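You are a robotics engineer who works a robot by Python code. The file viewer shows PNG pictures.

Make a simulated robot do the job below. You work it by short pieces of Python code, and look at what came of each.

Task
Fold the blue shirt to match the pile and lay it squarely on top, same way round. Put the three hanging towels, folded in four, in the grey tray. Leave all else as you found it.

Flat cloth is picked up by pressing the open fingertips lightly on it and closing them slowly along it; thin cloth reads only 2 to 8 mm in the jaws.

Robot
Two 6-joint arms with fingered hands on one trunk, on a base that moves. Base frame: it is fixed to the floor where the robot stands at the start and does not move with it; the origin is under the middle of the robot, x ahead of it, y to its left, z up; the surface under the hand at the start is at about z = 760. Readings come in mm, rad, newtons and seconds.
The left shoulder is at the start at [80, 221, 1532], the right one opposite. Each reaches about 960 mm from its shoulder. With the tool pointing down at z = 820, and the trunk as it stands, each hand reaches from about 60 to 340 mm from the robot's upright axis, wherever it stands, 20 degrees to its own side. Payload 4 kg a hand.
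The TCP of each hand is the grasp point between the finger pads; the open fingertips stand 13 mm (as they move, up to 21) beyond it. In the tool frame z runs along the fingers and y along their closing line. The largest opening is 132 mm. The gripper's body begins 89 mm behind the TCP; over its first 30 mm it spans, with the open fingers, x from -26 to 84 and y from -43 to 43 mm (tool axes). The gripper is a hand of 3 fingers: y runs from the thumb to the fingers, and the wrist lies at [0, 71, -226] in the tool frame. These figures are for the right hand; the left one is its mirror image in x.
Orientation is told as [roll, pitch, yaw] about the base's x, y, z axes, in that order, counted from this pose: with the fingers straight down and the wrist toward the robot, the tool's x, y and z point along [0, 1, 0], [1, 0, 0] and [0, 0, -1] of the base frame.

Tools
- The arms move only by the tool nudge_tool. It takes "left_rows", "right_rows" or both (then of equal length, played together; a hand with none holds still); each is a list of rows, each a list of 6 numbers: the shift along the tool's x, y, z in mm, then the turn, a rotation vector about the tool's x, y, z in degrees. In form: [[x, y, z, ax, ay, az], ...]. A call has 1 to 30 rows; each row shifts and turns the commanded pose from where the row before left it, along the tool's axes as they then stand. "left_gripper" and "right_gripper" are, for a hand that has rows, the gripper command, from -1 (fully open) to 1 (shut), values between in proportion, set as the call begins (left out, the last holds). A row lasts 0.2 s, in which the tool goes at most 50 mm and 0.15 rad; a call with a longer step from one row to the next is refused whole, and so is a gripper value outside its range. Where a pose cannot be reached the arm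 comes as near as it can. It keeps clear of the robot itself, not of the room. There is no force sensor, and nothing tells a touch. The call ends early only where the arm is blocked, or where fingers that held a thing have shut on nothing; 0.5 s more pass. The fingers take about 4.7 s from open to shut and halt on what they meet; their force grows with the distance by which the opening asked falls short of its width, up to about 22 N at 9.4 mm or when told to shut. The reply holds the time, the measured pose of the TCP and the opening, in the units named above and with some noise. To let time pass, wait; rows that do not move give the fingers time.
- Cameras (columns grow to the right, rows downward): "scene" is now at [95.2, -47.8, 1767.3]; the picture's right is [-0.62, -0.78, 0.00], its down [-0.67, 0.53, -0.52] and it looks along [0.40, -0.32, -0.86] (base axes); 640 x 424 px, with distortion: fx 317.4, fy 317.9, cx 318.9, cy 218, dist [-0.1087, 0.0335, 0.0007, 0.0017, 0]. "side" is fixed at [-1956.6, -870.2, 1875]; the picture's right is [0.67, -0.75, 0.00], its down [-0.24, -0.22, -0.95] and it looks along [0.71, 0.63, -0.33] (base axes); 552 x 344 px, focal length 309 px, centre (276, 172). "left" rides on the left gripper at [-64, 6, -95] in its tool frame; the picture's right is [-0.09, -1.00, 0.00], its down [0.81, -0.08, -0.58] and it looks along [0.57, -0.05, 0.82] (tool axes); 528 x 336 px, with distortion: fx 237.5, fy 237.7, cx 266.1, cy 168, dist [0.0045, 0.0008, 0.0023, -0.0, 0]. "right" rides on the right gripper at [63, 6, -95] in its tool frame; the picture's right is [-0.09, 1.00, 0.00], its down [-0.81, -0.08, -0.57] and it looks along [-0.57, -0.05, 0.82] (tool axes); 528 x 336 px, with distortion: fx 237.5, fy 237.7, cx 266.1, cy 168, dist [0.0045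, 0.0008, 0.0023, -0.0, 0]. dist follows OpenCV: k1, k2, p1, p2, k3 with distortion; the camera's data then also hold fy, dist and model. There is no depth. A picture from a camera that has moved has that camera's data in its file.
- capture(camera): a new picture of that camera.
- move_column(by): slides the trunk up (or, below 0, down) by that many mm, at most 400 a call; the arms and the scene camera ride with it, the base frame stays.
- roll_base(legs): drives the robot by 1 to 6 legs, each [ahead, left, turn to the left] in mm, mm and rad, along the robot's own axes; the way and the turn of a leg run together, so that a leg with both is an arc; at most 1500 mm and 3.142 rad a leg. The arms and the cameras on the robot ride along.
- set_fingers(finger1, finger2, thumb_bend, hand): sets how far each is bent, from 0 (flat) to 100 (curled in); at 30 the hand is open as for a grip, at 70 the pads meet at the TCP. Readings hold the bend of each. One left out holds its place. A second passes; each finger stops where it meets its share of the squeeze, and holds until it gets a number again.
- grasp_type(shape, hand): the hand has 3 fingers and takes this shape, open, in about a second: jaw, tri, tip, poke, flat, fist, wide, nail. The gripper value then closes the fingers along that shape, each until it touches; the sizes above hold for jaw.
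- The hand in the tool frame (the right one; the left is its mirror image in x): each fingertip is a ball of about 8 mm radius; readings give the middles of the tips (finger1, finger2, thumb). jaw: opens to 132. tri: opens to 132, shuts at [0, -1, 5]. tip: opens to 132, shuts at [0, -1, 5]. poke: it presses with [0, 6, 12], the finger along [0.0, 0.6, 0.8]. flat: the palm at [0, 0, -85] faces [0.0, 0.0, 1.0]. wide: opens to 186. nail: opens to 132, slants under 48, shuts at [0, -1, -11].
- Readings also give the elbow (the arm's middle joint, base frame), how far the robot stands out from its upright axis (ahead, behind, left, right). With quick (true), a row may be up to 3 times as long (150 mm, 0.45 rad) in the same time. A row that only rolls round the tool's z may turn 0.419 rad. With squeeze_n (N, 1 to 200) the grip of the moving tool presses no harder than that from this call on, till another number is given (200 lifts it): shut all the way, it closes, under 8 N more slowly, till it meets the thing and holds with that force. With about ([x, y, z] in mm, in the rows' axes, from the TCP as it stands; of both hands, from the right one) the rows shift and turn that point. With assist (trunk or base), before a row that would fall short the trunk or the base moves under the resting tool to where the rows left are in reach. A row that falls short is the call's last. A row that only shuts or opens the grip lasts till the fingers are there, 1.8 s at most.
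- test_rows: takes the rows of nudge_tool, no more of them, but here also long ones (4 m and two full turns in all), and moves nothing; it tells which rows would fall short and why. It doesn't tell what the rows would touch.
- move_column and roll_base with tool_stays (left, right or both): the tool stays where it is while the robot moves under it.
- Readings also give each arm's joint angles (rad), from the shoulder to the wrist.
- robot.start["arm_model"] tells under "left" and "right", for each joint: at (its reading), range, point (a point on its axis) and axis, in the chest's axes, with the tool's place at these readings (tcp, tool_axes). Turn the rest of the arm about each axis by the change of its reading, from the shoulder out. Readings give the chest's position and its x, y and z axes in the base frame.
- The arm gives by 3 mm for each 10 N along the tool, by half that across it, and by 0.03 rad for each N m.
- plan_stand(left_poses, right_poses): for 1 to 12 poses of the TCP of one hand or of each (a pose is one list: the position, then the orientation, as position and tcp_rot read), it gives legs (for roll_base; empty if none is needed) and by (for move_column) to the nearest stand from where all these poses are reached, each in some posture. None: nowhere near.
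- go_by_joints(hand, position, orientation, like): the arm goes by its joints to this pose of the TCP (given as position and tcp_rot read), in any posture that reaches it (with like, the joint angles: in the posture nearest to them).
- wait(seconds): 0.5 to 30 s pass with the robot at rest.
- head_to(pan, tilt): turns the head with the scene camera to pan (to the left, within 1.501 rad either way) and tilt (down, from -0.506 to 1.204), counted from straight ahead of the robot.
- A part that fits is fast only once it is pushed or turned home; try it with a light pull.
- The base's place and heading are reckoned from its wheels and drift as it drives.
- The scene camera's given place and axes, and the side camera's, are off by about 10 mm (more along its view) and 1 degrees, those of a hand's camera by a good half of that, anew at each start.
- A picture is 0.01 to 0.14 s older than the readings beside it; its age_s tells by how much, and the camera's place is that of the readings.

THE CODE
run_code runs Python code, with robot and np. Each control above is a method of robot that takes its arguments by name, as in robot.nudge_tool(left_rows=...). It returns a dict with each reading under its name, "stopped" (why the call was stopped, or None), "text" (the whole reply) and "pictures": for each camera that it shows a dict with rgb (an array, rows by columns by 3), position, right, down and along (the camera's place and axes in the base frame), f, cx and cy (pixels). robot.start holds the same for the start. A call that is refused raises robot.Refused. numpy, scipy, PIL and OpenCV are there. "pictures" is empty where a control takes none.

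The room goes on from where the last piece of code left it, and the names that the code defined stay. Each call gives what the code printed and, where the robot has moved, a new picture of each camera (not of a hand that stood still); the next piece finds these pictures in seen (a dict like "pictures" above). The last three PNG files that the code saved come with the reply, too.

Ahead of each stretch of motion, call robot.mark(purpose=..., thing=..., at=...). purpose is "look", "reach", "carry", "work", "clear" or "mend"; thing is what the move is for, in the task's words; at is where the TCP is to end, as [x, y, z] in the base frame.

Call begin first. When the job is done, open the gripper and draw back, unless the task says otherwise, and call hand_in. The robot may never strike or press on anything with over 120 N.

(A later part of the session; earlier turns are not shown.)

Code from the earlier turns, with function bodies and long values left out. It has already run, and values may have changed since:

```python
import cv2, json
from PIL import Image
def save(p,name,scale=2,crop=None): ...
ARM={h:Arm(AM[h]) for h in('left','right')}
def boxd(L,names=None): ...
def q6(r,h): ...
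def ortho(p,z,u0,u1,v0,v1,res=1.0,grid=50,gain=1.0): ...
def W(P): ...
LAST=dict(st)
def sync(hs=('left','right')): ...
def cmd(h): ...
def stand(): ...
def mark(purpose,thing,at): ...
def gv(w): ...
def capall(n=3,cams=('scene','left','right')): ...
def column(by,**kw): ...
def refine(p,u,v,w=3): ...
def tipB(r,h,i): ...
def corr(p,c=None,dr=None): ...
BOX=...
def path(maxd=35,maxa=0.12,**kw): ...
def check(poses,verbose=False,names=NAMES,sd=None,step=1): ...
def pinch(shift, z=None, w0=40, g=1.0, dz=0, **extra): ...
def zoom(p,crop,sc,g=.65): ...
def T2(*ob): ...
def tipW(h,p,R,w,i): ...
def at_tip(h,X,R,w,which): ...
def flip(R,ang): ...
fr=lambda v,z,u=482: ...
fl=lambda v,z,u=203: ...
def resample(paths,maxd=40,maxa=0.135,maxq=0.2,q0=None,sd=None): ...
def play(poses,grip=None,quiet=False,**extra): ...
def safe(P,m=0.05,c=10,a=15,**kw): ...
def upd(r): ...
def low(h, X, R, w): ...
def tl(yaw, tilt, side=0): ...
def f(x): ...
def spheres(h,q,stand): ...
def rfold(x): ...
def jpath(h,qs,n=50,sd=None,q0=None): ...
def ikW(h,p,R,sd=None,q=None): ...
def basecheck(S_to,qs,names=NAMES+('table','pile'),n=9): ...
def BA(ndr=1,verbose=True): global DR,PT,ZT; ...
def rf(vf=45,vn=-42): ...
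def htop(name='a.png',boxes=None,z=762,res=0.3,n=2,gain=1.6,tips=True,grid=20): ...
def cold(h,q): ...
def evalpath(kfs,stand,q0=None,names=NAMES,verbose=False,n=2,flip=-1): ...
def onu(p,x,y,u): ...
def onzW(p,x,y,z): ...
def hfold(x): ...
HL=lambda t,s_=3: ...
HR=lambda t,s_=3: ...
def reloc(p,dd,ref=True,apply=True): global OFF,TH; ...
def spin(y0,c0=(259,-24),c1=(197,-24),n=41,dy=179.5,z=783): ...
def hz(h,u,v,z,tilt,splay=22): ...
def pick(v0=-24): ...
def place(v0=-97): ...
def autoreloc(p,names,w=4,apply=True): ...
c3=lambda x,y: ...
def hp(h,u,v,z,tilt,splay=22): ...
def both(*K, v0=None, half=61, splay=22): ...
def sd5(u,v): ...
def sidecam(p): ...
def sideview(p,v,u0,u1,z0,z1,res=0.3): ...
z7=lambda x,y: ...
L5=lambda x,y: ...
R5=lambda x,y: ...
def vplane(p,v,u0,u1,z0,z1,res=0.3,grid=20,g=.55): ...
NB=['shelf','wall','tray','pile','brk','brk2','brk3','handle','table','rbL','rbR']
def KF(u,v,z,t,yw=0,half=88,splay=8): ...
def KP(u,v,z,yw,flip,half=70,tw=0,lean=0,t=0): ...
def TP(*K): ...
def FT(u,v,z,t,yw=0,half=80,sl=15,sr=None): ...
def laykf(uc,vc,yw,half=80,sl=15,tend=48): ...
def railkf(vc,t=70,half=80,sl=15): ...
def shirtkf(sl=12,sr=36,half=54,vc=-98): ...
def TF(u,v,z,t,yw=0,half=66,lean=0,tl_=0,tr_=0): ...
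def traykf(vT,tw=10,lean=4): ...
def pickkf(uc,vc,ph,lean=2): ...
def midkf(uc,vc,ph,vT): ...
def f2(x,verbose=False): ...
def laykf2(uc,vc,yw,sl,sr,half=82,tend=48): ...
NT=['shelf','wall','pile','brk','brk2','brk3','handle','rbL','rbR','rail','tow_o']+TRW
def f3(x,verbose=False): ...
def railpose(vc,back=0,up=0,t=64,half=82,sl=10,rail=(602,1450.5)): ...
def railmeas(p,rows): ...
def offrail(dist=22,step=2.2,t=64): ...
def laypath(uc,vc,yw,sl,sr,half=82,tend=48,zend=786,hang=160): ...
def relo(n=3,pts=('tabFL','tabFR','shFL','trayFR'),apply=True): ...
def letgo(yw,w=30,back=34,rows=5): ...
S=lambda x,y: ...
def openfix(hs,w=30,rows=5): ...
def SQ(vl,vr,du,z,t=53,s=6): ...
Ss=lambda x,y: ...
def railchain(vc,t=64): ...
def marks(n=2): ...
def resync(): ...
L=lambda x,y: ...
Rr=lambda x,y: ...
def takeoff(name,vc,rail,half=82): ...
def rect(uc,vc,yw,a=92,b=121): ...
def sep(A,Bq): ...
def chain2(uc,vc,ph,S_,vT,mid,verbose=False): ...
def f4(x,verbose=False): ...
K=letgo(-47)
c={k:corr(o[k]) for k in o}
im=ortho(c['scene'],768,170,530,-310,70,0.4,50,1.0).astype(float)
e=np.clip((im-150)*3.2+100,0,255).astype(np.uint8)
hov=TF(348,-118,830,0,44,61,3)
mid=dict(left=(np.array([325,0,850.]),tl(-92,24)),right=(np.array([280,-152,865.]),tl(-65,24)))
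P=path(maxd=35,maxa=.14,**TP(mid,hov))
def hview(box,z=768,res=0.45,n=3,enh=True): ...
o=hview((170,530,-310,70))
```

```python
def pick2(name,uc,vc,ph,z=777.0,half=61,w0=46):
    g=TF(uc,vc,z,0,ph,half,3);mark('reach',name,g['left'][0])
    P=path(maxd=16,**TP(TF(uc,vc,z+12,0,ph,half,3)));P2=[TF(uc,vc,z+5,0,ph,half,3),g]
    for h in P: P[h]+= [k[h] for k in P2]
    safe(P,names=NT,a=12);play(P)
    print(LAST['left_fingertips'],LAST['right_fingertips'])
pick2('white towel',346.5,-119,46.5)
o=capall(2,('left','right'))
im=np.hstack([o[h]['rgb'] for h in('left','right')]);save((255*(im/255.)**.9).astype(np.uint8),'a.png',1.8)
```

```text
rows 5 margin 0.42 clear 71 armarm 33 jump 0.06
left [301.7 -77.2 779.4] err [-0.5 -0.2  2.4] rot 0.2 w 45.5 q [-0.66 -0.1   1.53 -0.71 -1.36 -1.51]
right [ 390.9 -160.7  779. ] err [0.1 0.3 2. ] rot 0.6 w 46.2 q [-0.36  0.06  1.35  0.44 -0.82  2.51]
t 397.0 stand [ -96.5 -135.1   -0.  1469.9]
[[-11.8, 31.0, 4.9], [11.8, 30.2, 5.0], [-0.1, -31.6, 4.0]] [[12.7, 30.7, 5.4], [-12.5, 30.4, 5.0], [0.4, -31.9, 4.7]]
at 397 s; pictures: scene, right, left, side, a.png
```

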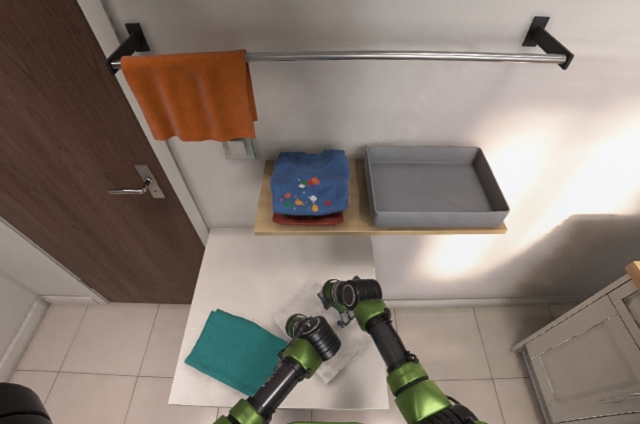

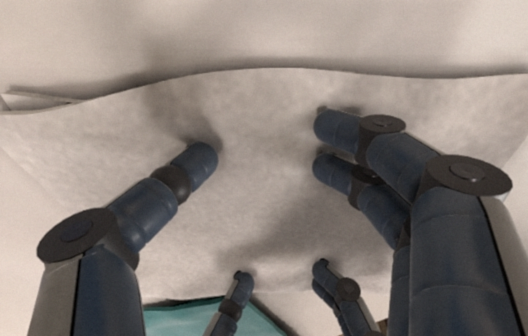

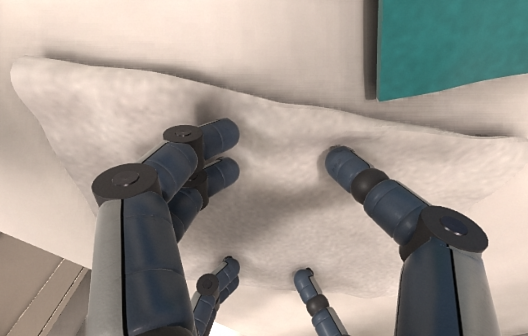

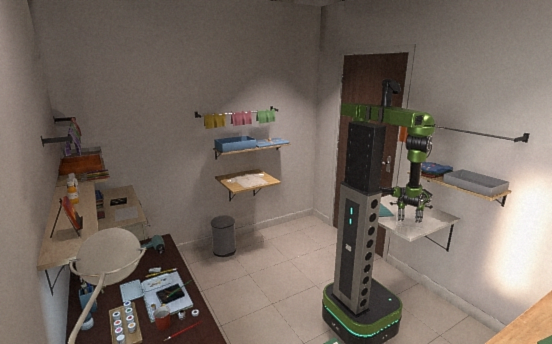

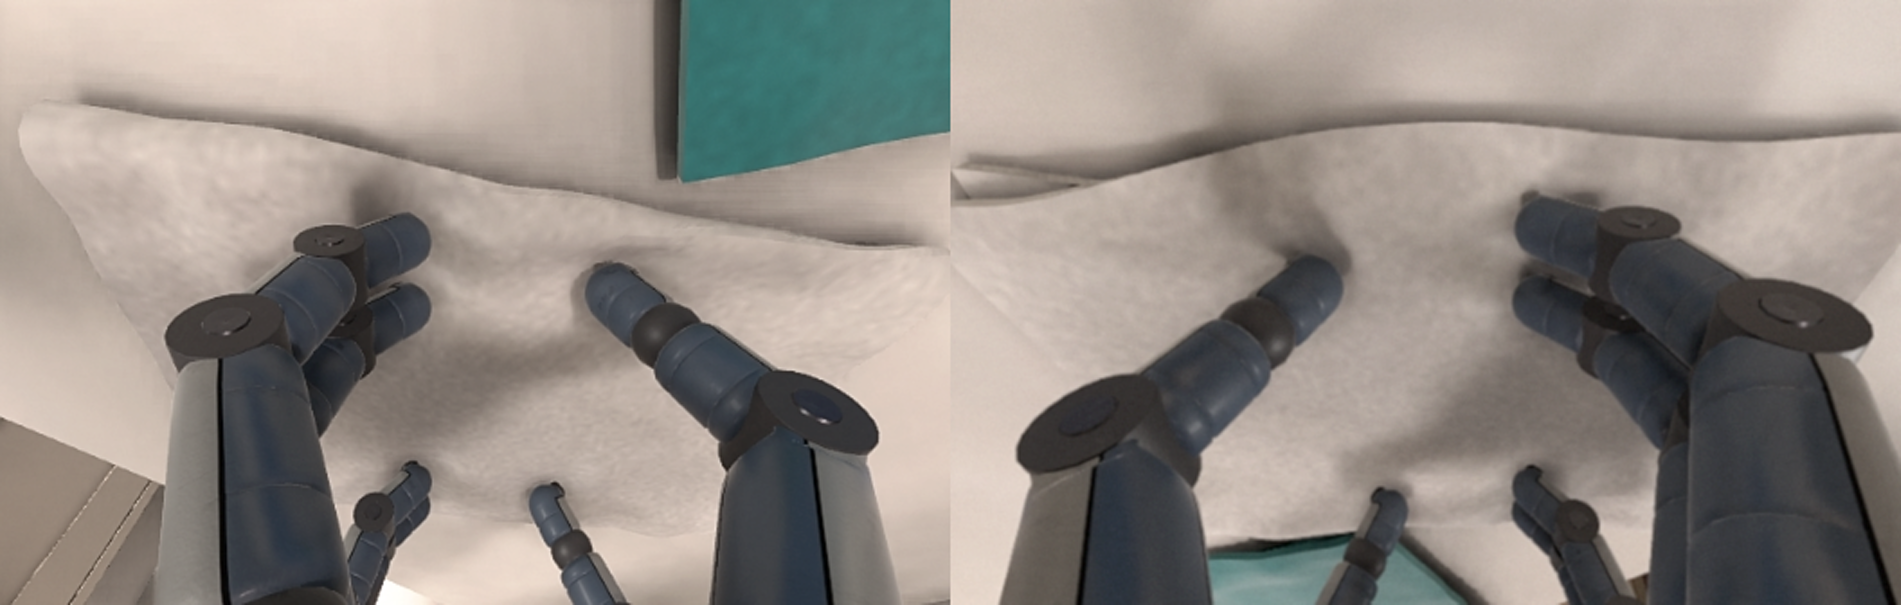

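```python
pinch({'left':0,'right':0},w0=46,dz=1)
mark('work','white towel (second fold)',cmd('left')[0]+np.array([0,0,45]))
P=path(maxd=10,**TP(TF(346.5,-119,822,0,46.5,61,3)));play(P)
print(LAST['left_fingertips'],LAST['right_fingertips'])
o=capall(2,('left','right'))
im=np.hstack([o[h]['rgb'] for h in('left','right')]);save((255*(im/255.)**.9).astype(np.uint8),'a.png',1.8)
```

```text
left [302.7 -78.2 779.8] err [ 0.5 -1.2  1.8] rot 0.3 w 5.1 q [-0.66 -0.1   1.53 -0.71 -1.35 -1.51]
right [ 390.9 -160.7  778.9] err [0.1 0.3 0.9] rot 0.5 w 5.7 q [-0.36  0.06  1.35  0.44 -0.82  2.51]
t 401.6 stand [ -96.3 -135.4   -0.  1469.7]
left [[-12.8, 10.4, 4.0], [11.5, 8.3, 4.7], [0.0, -11.5, 3.4]] [69.0, 70.0, 68.0]
right [[12.0, 7.8, 4.8], [-12.2, 7.2, 6.5], [0.0, -13.6, 3.2]] [70.0, 70.0, 66.0]
left [302.4 -77.4 821.7] err [ 0.2 -0.4 -0.3] rot 0.2 w 4.8 q [-0.66 -0.13  1.68 -0.69 -1.45 -1.59]
right [ 390.7 -160.4  821.5] err [-0.1  0.6 -0.5] rot 0.5 w 5.5 q [-0.36  0.03  1.5   0.39 -0.94  2.58]
t 403.3 stand [ -95.3 -135.2   -0.  1469.7]
[[-12.4, 8.8, 5.5], [11.5, 8.3, 4.7], [0.0, -11.5, 3.4]] [[12.0, 7.8, 4.8], [-12.2, 7.2, 6.5], [0.0, -13.6, 3.2]]
at 403 s; pictures: scene, right, left, side, a.png
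```

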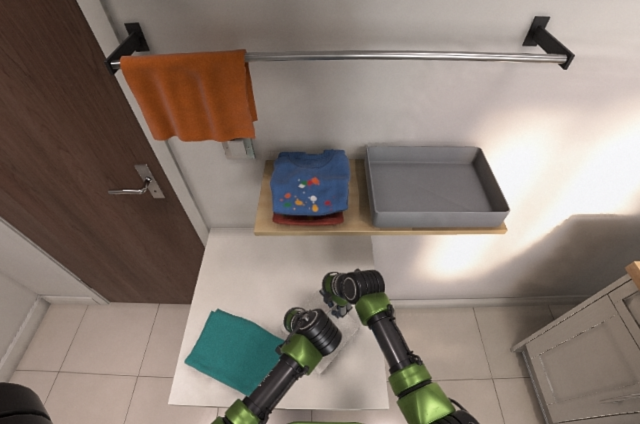

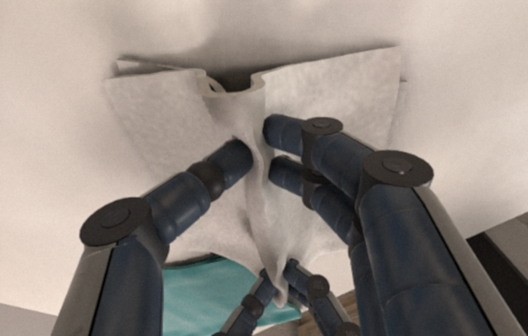

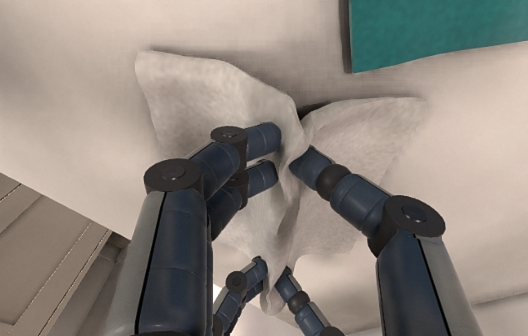

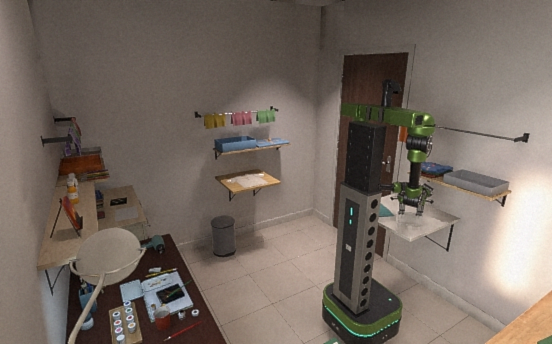

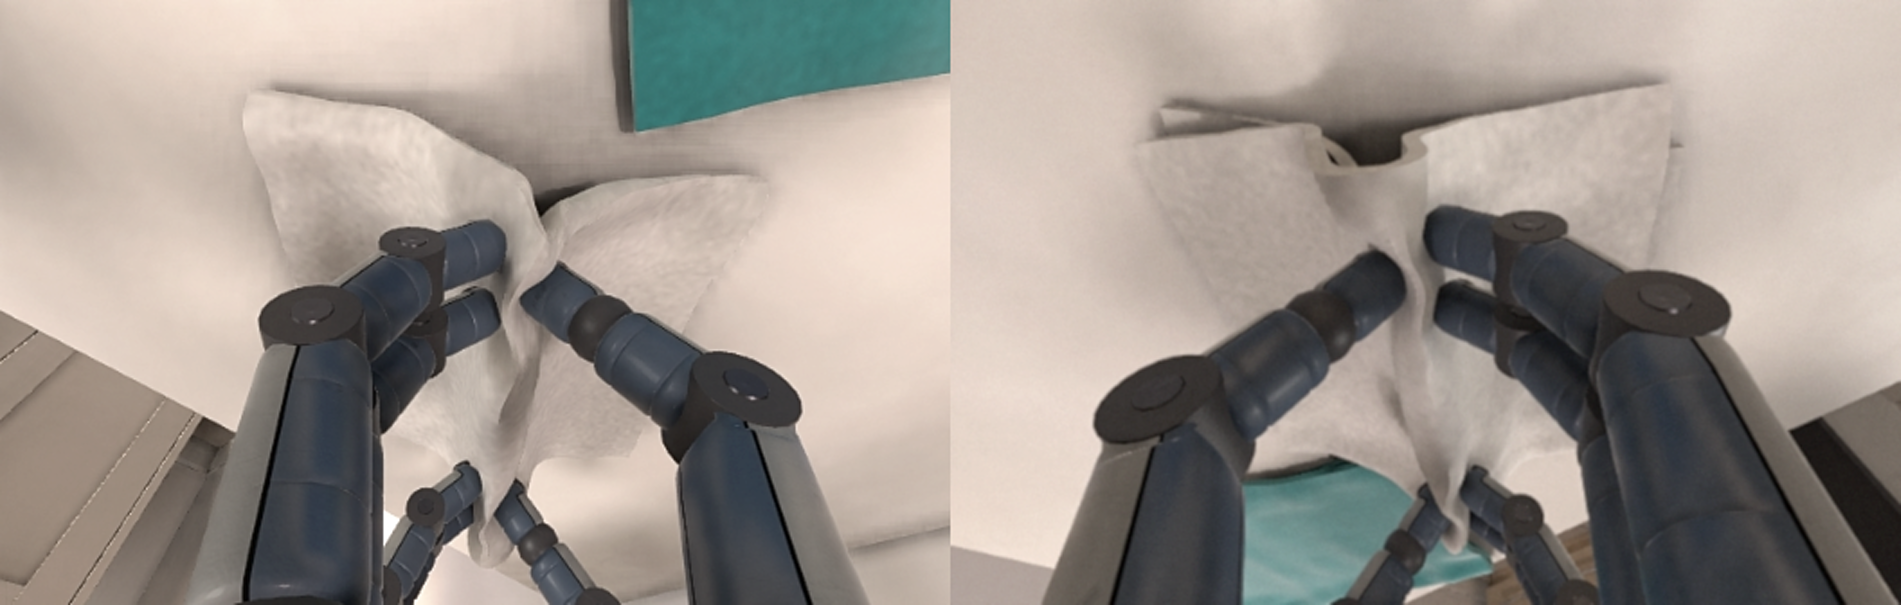

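```python
sd=stand();Ls=np.vstack([spheres(h,q6(LAST,h),(*sd[:3],1588)) for h in ARM]);bd=boxd(Ls,NT);print(min(bd,key=bd.get),min(bd.values()))
mark('carry','white towel',(570,-374,1114))
if min(bd.values())>20:
    column(118)
    print(LAST['left_fingertips'],LAST['right_fingertips'])
    o=capall(2,('scene','left','right'));c={k:corr(o[k]) for k in o}
    im=np.hstack([o[h]['rgb'] for h in('left','right')]);save((255*(im/255.)**.9).astype(np.uint8),'a.png',1.8)
    save(zoom(o['scene'],(350,140,520,260),7,.8),'s.png',1)
```

```text
shelf 22.997903594161876
left [302.3 -77.3 938.8] err [0. 0. 0.] rot 0.0 w 4.8 q [-0.66 -0.13  1.68 -0.69 -1.45 -1.59]
right [ 390.3 -160.6  938.6] err [0. 0. 0.] rot 0.0 w 5.5 q [-0.36  0.03  1.5   0.39 -0.94  2.58]
t 405.2 stand [ -95.2 -135.1   -0.  1587.2]
[[-12.4, 8.8, 5.5], [11.5, 8.3, 4.7], [0.0, -11.5, 3.4]] [[12.0, 7.8, 4.8], [-12.2, 7.2, 6.5], [0.0, -13.6, 3.2]]
at 406 s; pictures: scene, right, left, side, a.png, s.png
```

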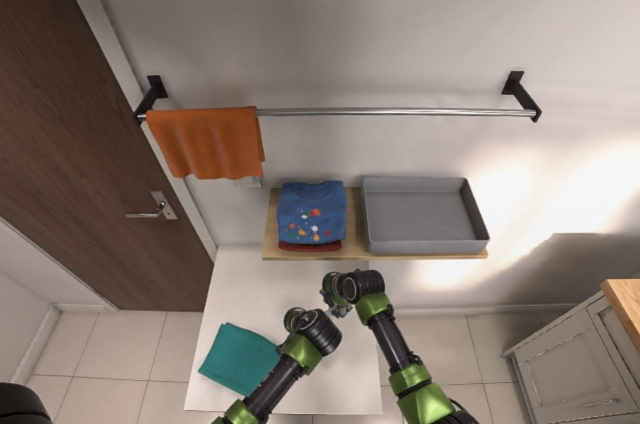

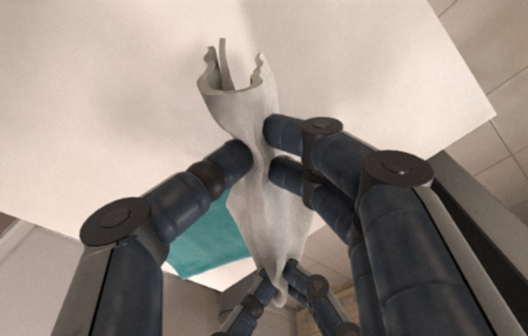

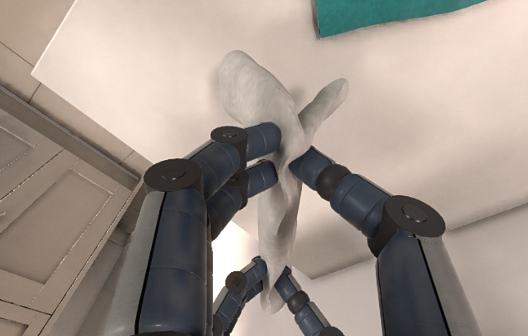

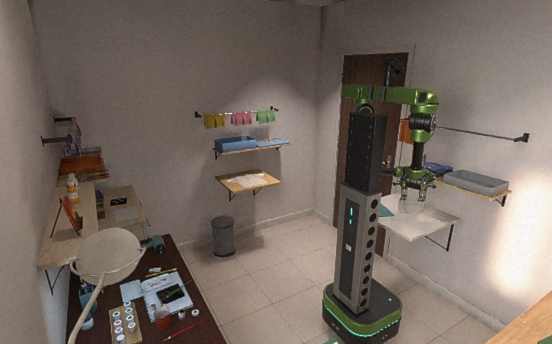

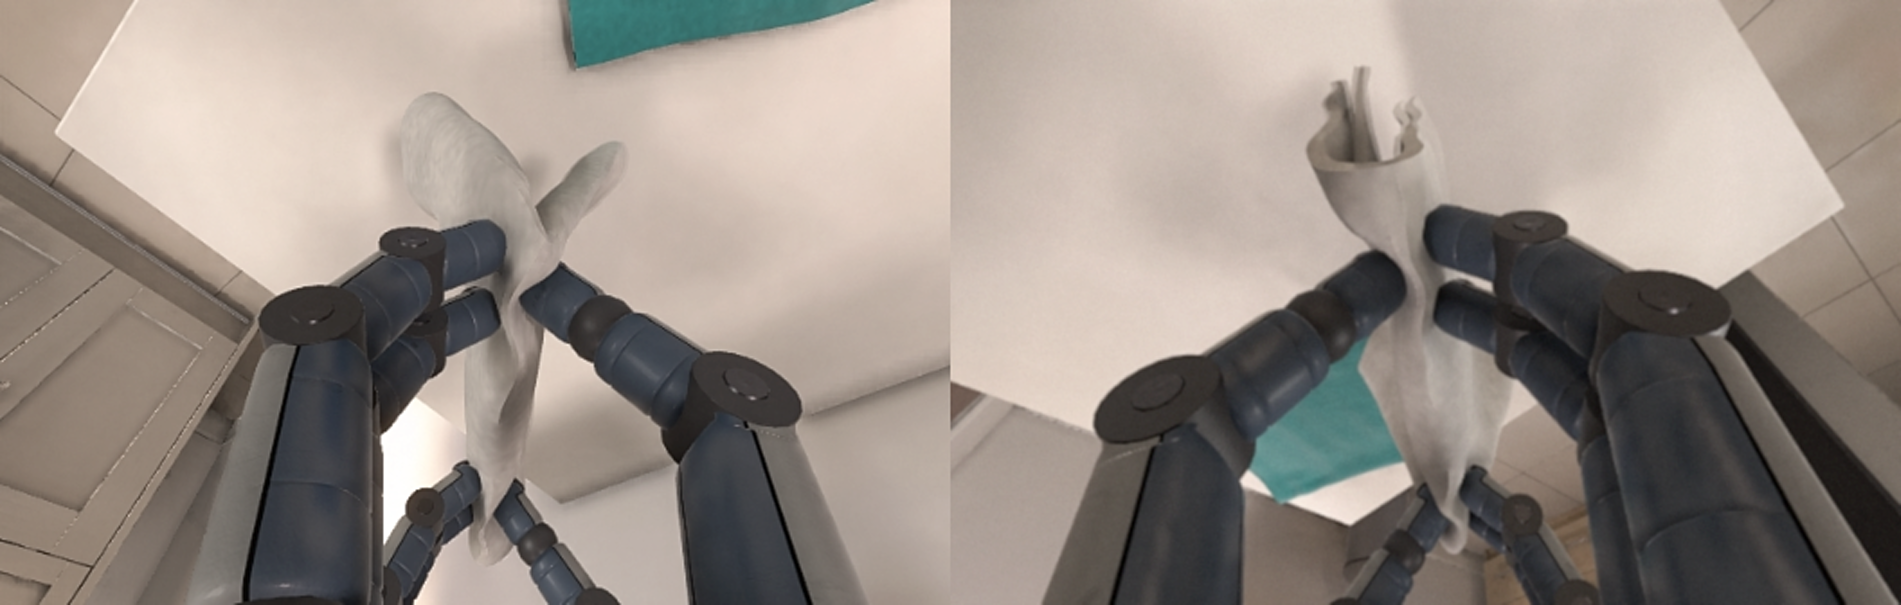

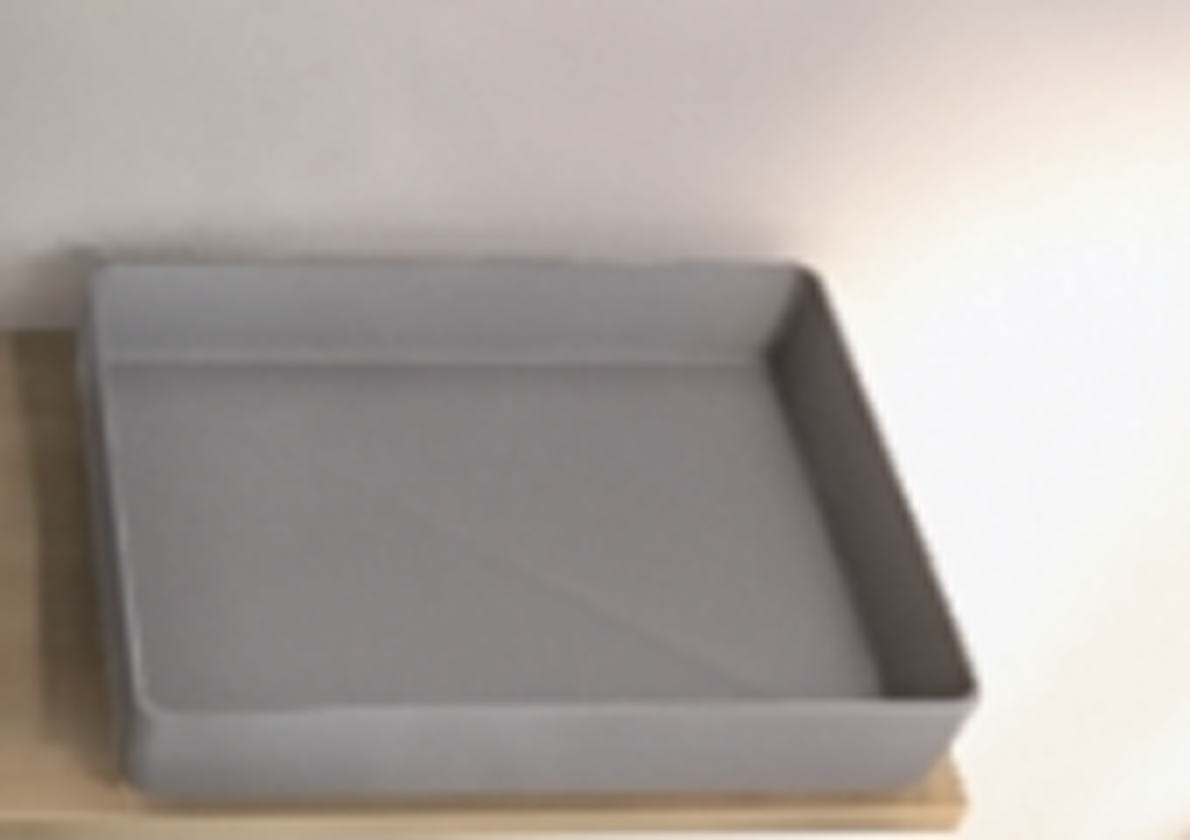

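```python
S=lambda x,y:(c['scene'],350+(x+.5)/7-.5,140+(y+.5)/7-.5)
for nm,xy in dict(BL=(97,268),BR=(817,268),FL=(145,714),FR=(978,700),Fmid=(560,705)).items(): print(nm,[onzW(*S(*xy),z).round(0) for z in(1146,1152)])
for nm,xy in dict(fBL=(108,365),fBR=(768,362),fR=(883,695),baseF=(560,795),shF=(560,815)).items(): print(nm,[onzW(*S(*xy),z).round(0) for z in(1091,1095)])
vT=-445
K=TP(TF(335,-190,1020,8,36,61,4,2,2),TF(345,-320,1200,25,18,61,5,8,8),TF(430,vT+10,1290,42,2,61,5,12,12),TF(560,vT,1290,45,0,61,5,12,12))
P=path(maxd=38,**K);check(P,names=NT,verbose=True,step=3)
evalpath([TF(560,vT,1290,45,0,61,5,12,12),TF(660,vT,1215,45,0,61,5,12,12),TF(620,vT,1160,38,0,61,5,10,10),TF(580,vT,1114,28,0,61,5,8,8)],stand(),q0=evalpath.Q,names=NT,verbose=True,n=1)
```

```text
BL [array([ 713., -251., 1146.]), array([ 707., -250., 1152.])]
BR [array([ 713., -567., 1146.]), array([ 707., -563., 1152.])]
FL [array([ 482., -250., 1146.]), array([ 478., -249., 1152.])]
FR [array([ 485., -564., 1146.]), array([ 481., -560., 1152.])]
Fmid [array([ 485., -404., 1146.]), array([ 481., -402., 1152.])]
fBL [array([ 707., -260., 1091.]), array([ 703., -259., 1095.])]
fBR [array([ 708., -561., 1091.]), array([ 704., -559., 1095.])]
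fR [array([ 525., -560., 1091.]), array([ 523., -558., 1095.])]
baseF [array([ 480., -417., 1091.]), array([ 477., -416., 1095.])]
shF [array([ 471., -415., 1091.]), array([ 469., -414., 1095.])]
l [300 -97 962] [-0.7 -0.1  1.7 -0.7 -1.5 -1.6] m0.51 pile 135 | r [ 380 -187  962] [-0.3 -0.1  1.6  0.4 -1.   2.6] m0.43 shelf 29 | aa 35
l [ 300 -157 1044] [-0.9 -0.   1.8 -0.9 -1.6 -1.7] m0.37 pile 134 | r [ 369 -259 1044] [-0.1 -0.2  2.   0.5 -1.1  2.5] m0.49 shelf 65 | aa 35
l [ 311 -213 1134] [-1.   0.1  1.9 -1.  -1.7 -1.8] m0.29 pile 128 | r [ 365 -323 1134] [ 0.2 -0.2  2.2  0.7 -1.2  2.5] m0.32 trF 92 | aa 31
l [ 333 -278 1216] [-1.1  0.3  1.9 -1.2 -1.7 -2. ] m0.33 pile 157 | r [ 366 -396 1216] [ 0.4 -0.2  2.4  0.8 -1.3  2.4] m0.17 trF 138 | aa 30
l [ 388 -352 1276] [-1.1  0.4  1.7 -1.2 -1.5 -2. ] m0.52 trF 171 | r [ 402 -473 1276] [ 0.6 -0.1  2.4  0.9 -1.3  2.4] m0.19 trF 160 | aa 34
l [ 489 -381 1290] [-1.   0.6  1.5 -1.2 -1.2 -1.9] m0.81 trF 130 | r [ 487 -503 1290] [ 0.5  0.1  2.2  0.9 -1.1  2.4] m0.39 trF 130 | aa 42
l [ 560 -384 1290] [-0.9  0.7  1.3 -1.2 -1.1 -1.8] m0.93 rail 89 | r [ 560 -506 1290] [ 0.5  0.2  2.   0.9 -0.9  2.4] m0.58 rail 89 | aa 43
rows 18 margin 0.17 clear 29 armarm 30 jump 0.34
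l [ 560 -384 1290] [-0.9  0.7  1.3 -1.2 -1.1 -1.8] m0.93 rail 89 | r [ 560 -506 1290] [ 0.5  0.2  2.   0.9 -0.9  2.4] m0.58 rail 89 | aa 43
l [ 660 -384 1215] [-0.8  0.9  0.5 -1.5 -0.8 -1.3] m0.20 wall 50 | r [ 660 -506 1215] [ 0.4  0.4  1.5  1.  -0.7  2.1] m0.88 wall 51 | aa 52
l [ 620 -384 1160] [-0.8  0.8  0.6 -1.4 -0.8 -1.4] m0.29 trF 53 | r [ 620 -506 1160] [ 0.4  0.3  1.5  0.9 -0.7  2.2] m0.79 trR 23 | aa 53
l [ 580 -384 1114] [-0.8  0.8  0.7 -1.1 -0.9 -1.6] m0.34 trF 7 | r [ 580 -506 1114] [ 0.4  0.2  1.6  0.7 -0.8  2.4] m0.63 trF 7 | aa 49
at 406 s; pictures: none, as the robot has not moved
```

```python
BOX['trF']=([479,-566,1090],[487,-248,1151]);BOX['trB']=([704,-566,1090],[712,-248,1151]);BOX['trL']=([479,-256,1090],[712,-248,1151]);BOX['trR']=([479,-566,1090],[712,-559,1151])
K=TP(TF(335,-190,1020,8,36,61,4,2,2),TF(350,-320,1200,25,18,61,5,8,8),TF(435,vT+10,1290,42,2,61,5,10,10),TF(600,vT,1275,45,0,61,5,8,8))
P=path(maxd=38,**K);safe(P,names=NT)
play(P)
print(LAST['left_fingertips'],LAST['right_fingertips'])
o=capall(2,('scene','left','right'));c={k:corr(o[k]) for k in o}
im=np.hstack([o[h]['rgb'] for h in('left','right')]);save((255*(im/255.)**.8).astype(np.uint8),'a.png',1.8)
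save(zoom(o['scene'],(350,120,520,260),6,.8),'s.png',1)
```

```text
rows 19 margin 0.17 clear 29 armarm 30 jump 0.15
left [ 597.7 -386.6 1277.3] err [-2.3 -2.6  2.3] rot 0.2 w 4.0 q [-0.85  0.7   1.16 -1.23 -0.95 -1.85]
right [ 601.2 -509.4 1274.6] err [ 1.2 -3.4 -0.4] rot 0.2 w 5.1 q [ 0.41  0.27  1.86  0.81 -0.84  2.44]
t 411.7 stand [ -93.  -137.8   -0.  1587.3]
[[-12.2, 7.7, 5.7], [12.2, 7.8, 4.7], [0.0, -11.5, 3.4]] [[12.2, 5.8, 4.7], [-11.5, 6.1, 4.0], [-0.6, -13.6, 3.3]]
at 412 s; pictures: scene, right, left, side, a.png, s.png
```

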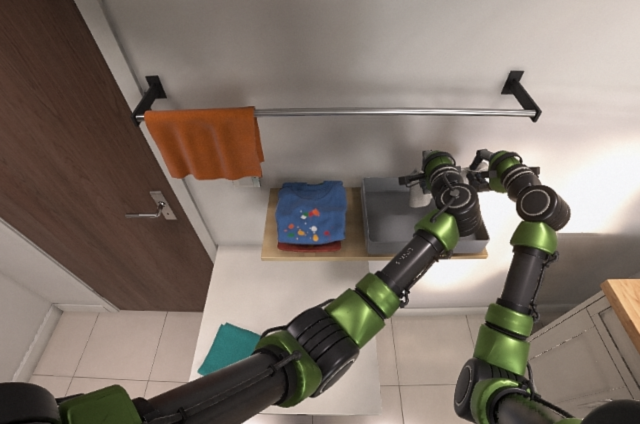

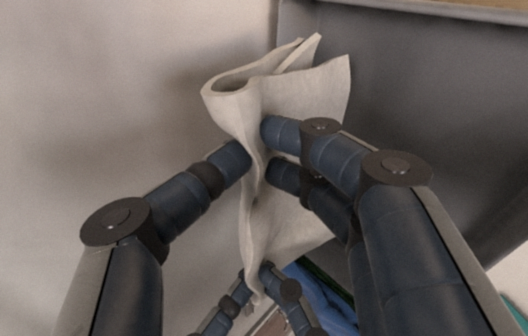

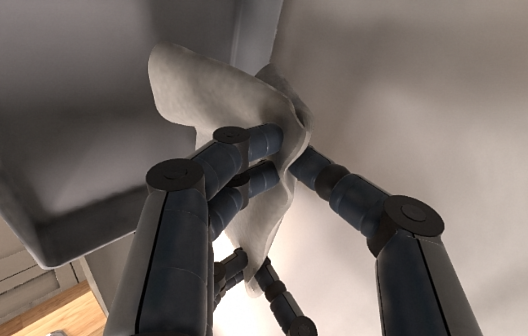

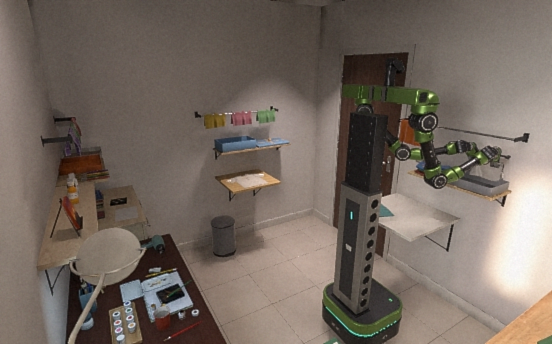

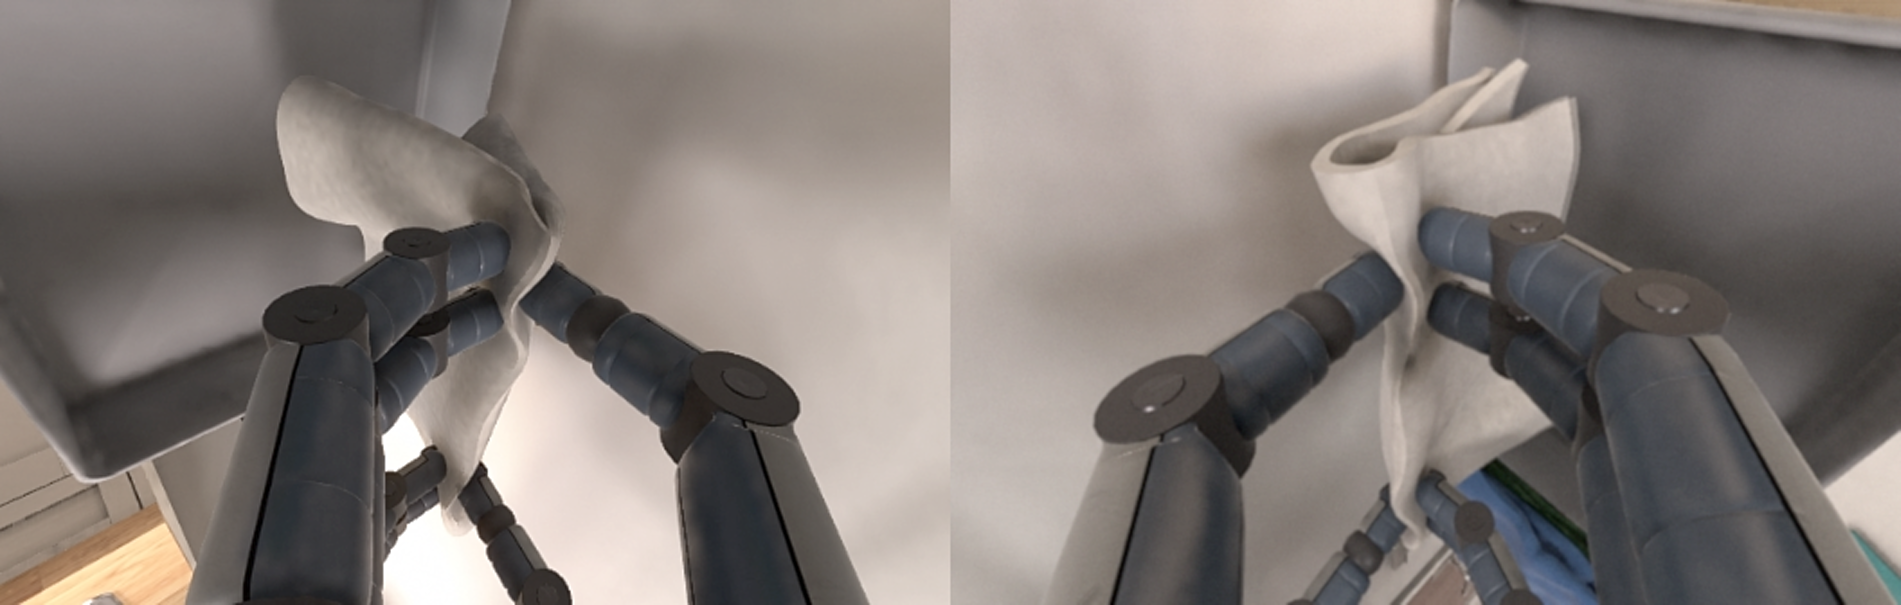

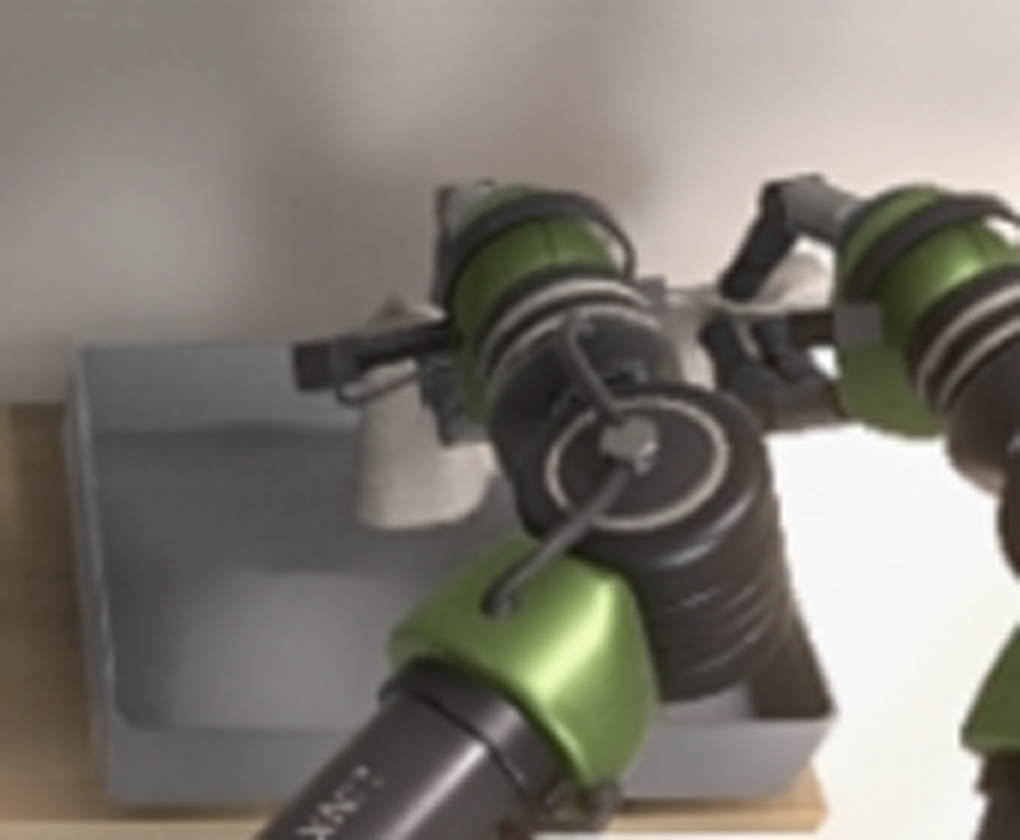

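```python
sync()
S=lambda x,y:(c['scene'],350+(x+.5)/6-.5,120+(y+.5)/6-.5)
print('near L',T2((c['left'],160,49),S(362,520)),'near L b',T2((c['left'],166,117),S(470,512)))
print('far L',[onzW(c['left'],274,64,z).round(0) for z in(1160,1175,1190)])
for xy in((347,54),(318,34),(298,38)): print('R',[onzW(c['right'],*xy,z).round(0) for z in(1150,1165,1180)])
print('near L from R',[onzW(c['right'],335,237,z).round(0) for z in(1150,1165,1180)])
```

```text
near L (array([ 590.9, -370.6, 1156.8]), [0.7, 0.7]) near L b (array([ 587. , -417.5, 1167.7]), [1.0, 1.0])
far L [array([ 709., -386., 1160.]), array([ 692., -380., 1175.]), array([ 674., -373., 1190.])]
R [array([ 636., -529., 1150.]), array([ 628., -533., 1165.]), array([ 621., -537., 1180.])]
R [array([ 666., -538., 1150.]), array([ 656., -542., 1165.]), array([ 646., -545., 1180.])]
R [array([ 686., -532., 1150.]), array([ 674., -535., 1165.]), array([ 663., -539., 1180.])]
near L from R [array([ 591., -328., 1150.]), array([ 587., -348., 1165.]), array([ 583., -368., 1180.])]
at 412 s; pictures: none, as the robot has not moved
```

```python
def TT(u,z,t,v=None,tw=8): return TF(u,vT if v is None else v,z,t,0,61,5,tw,tw)
K=TP(TT(585,1240,45),TT(630,1222,45),TT(660,1209,45),TT(640,1189,42),TT(603,1150,35))
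P=path(maxd=15,**K);safe(P,names=NT,c=5)
play(P)
o=capall(2,('scene','left','right'));c={k:corr(o[k]) for k in o}
im=np.hstack([o[h]['rgb'] for h in('left','right')]);save((255*(im/255.)**.7).astype(np.uint8),'a.png',1.8)
```

```text
rows 14 margin 0.27 clear 25 armarm 45 jump 0.12
left [ 604.6 -383.  1149.3] err [ 1.6  1.  -0.7] rot 0.3 w 4.2 q [-0.81  0.76  0.79 -1.24 -0.86 -1.61]
right [ 603.6 -505.  1149.3] err [ 0.6  1.  -0.7] rot 0.4 w 4.4 q [ 0.38  0.25  1.61  0.83 -0.77  2.32]
t 415.9 stand [ -93.2 -137.8   -0.  1587.3]
at 416 s; pictures: scene, right, left, side, a.png
```

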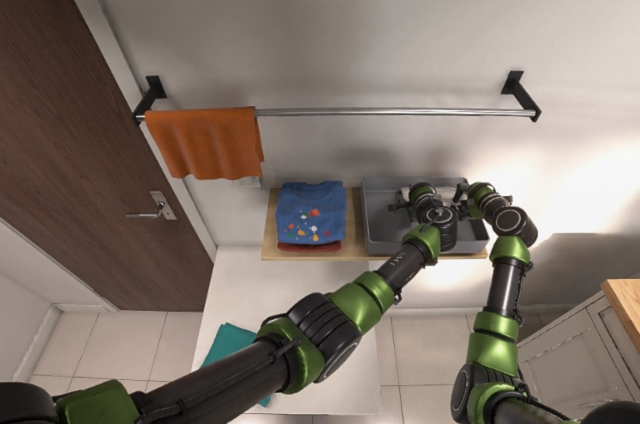

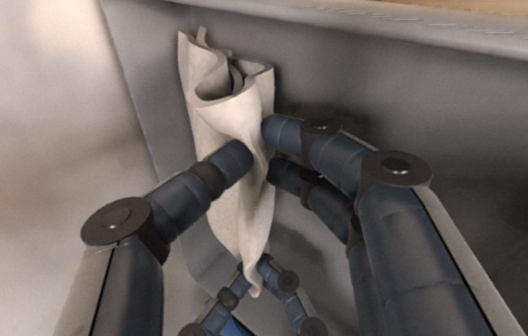

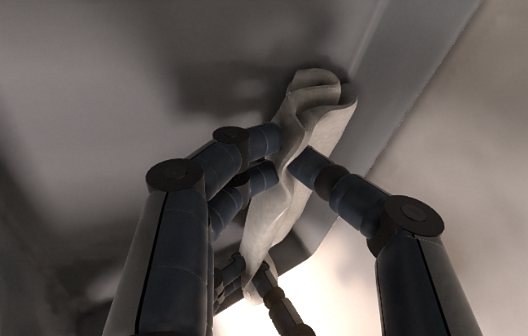

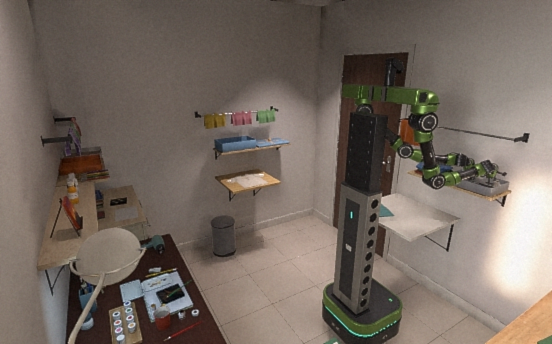

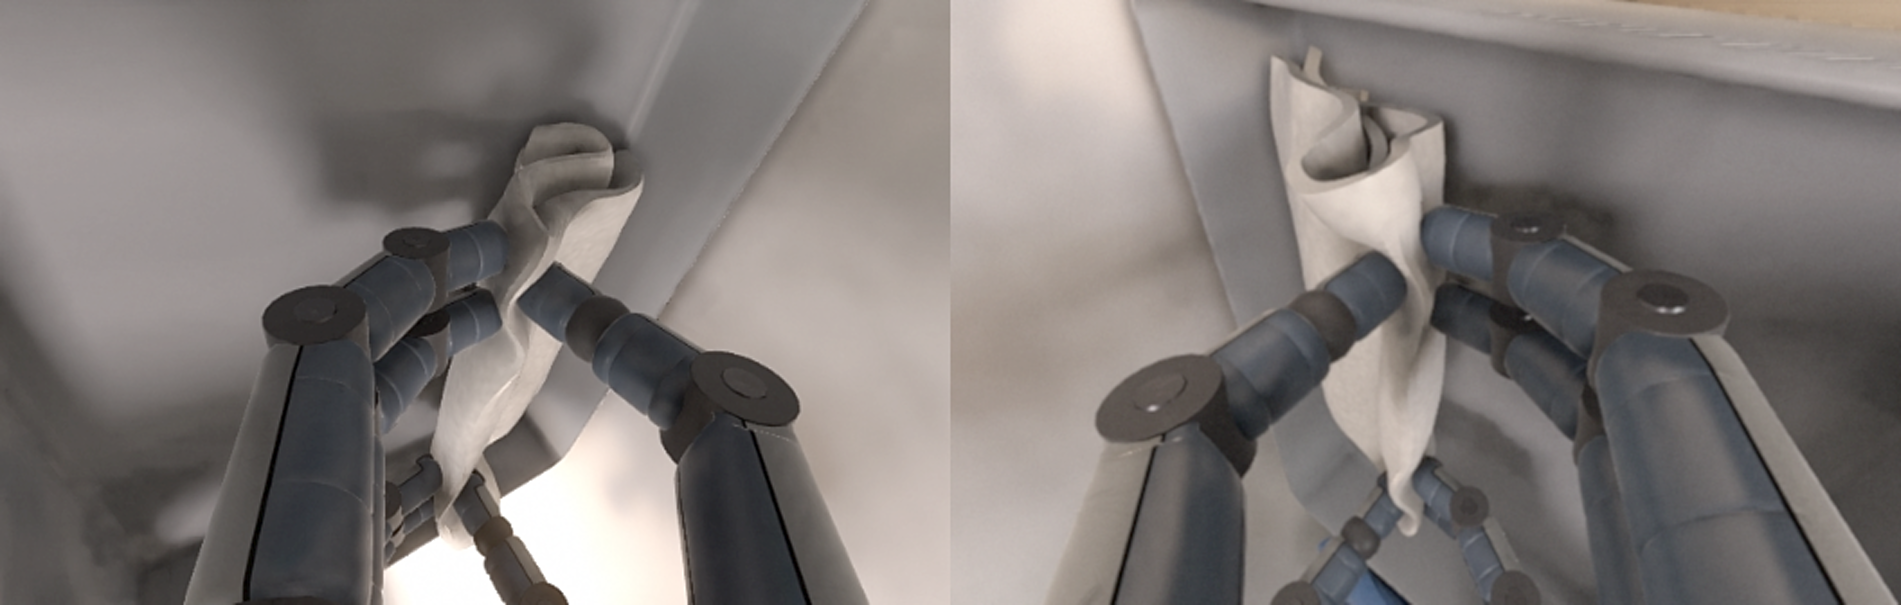

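```python
K=TP(TT(578,1130,30),TT(562,1119,26))
P=path(maxd=12,**K);safe(P,names=NT,c=2,verbose=True)
play(P)
o=capall(2,('scene','left','right'));c={k:corr(o[k]) for k in o}
im=np.hstack([o[h]['rgb'] for h in('left','right')]);save((255*(im/255.)**.7).astype(np.uint8),'a.png',1.8)
```

```text
l [ 595 -384 1143] [-0.8  0.8  0.8 -1.2 -0.9 -1.6] m0.43 trF 36 | r [ 595 -506 1143] [ 0.4  0.2  1.6  0.8 -0.8  2.3] m0.66 trR 23 | aa 49
l [ 587 -384 1137] [-0.8  0.8  0.8 -1.2 -0.9 -1.6] m0.45 trF 28 | r [ 587 -506 1137] [ 0.4  0.2  1.6  0.8 -0.8  2.4] m0.65 trR 23 | aa 49
l [ 579 -384 1131] [-0.8  0.7  0.8 -1.1 -0.9 -1.7] m0.47 trF 20 | r [ 579 -506 1131] [ 0.4  0.2  1.6  0.7 -0.8  2.4] m0.62 trF 20 | aa 48
l [ 571 -384 1125] [-0.8  0.7  0.8 -1.1 -0.9 -1.7] m0.48 trF 12 | r [ 571 -506 1125] [ 0.4  0.2  1.6  0.7 -0.9  2.4] m0.60 trF 12 | aa 47
l [ 562 -384 1119] [-0.8  0.7  0.8 -1.  -0.9 -1.7] m0.50 trF 4 | r [ 562 -506 1119] [ 0.4  0.2  1.6  0.7 -0.9  2.4] m0.57 trF 4 | aa 46
rows 5 margin 0.43 clear 4 armarm 46 jump 0.05
left [ 563.5 -382.4 1118.5] err [ 1.5  1.6 -0.5] rot 0.4 w 4.2 q [-0.83  0.71  0.87 -1.03 -0.93 -1.76]
right [ 562.2 -504.7 1118. ] err [ 0.2  1.3 -1. ] rot 0.4 w 4.4 q [ 0.4   0.21  1.66  0.69 -0.9   2.43]
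t 417.4 stand [ -93.6 -137.7   -0.  1587.3]
at 417 s; pictures: scene, right, left, side, a.png
```

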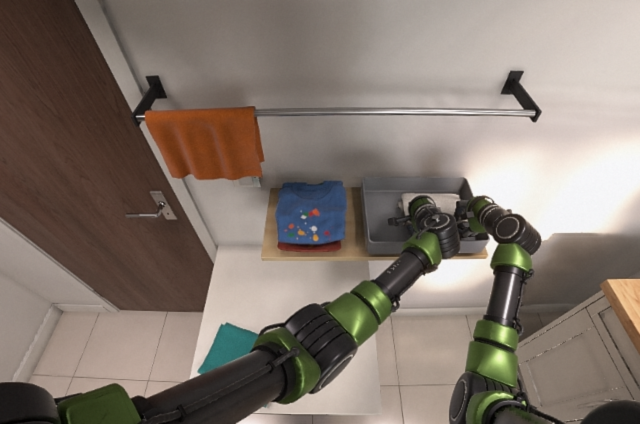

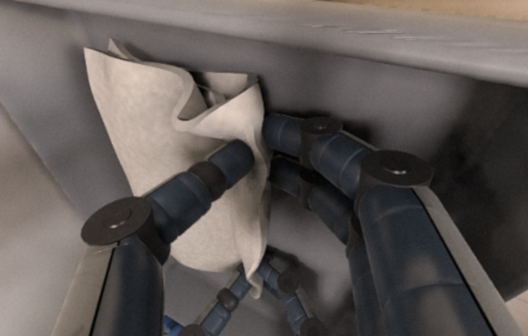

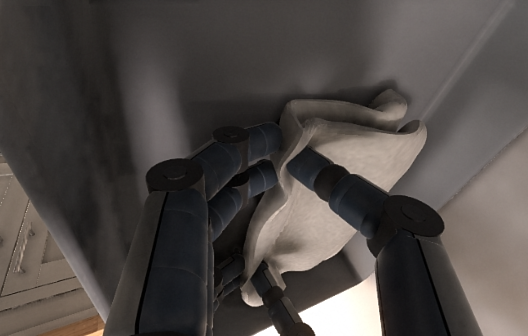

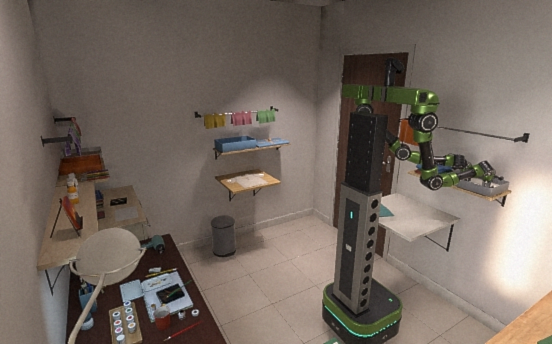

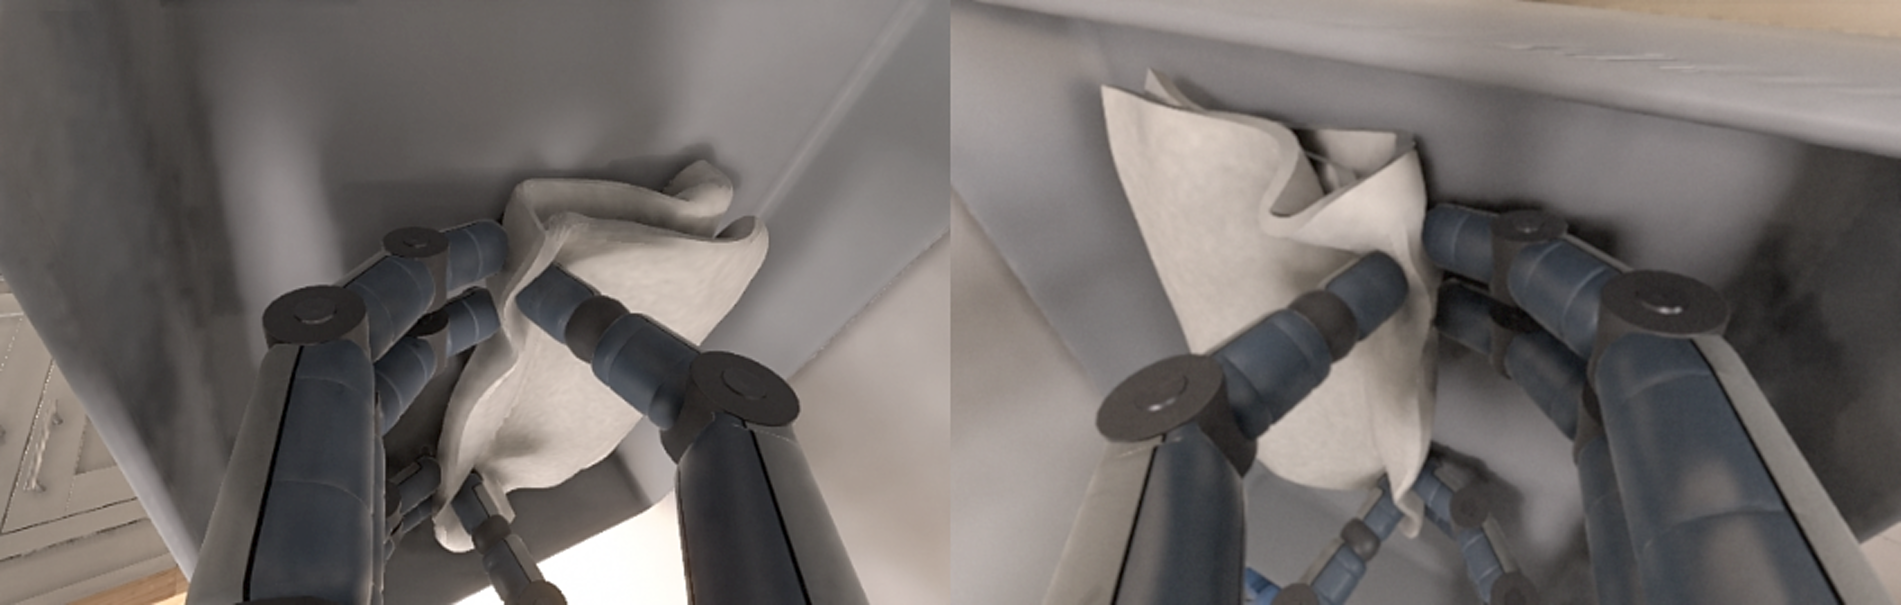

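```python
mark('clear','white towel',(530,-384,1200))
def traygo(shift=9,w=26,rise=(20,55,95)):
    play({h:[(cmd(h)[0]-cmd(h)[1][:,1]*shift*min(1,(i+1)/4),cmd(h)[1]) for i in range(5)] for h in ARM},grip={h:gv(w) for h in ARM},quiet=True)
    K={h:[(cmd(h)[0]-cmd(h)[1][:,2]*d,cmd(h)[1]) for d in rise] for h in ARM}
    P=path(maxd=16,**K);safe(P,names=NT,c=-2);play(P)
traygo()
o=capall(3,('scene','left','right'));c={k:corr(o[k]) for k in o}
im=np.hstack([o[h]['rgb'] for h in('left','right')]);save((255*(im/255.)**.7).astype(np.uint8),'a.png',1.8)
```

```text
rows 6 margin 0.42 clear 14 armarm 47 jump 0.09
left [ 529.9 -371.7 1207.1] err [ 1.4  2.7 -0.8] rot 0.2 w 26.4 q [-0.86  0.62  1.28 -0.89 -1.15 -2.05]
right [ 528.1 -512.  1207.5] err [-0.4  1.  -0.6] rot 0.3 w 27.1 q [ 0.44  0.21  1.93  0.63 -1.14  2.59]
t 421.6 stand [ -94.  -137.8   -0.  1587.3]
at 422 s; pictures: scene, right, left, side, a.png
```

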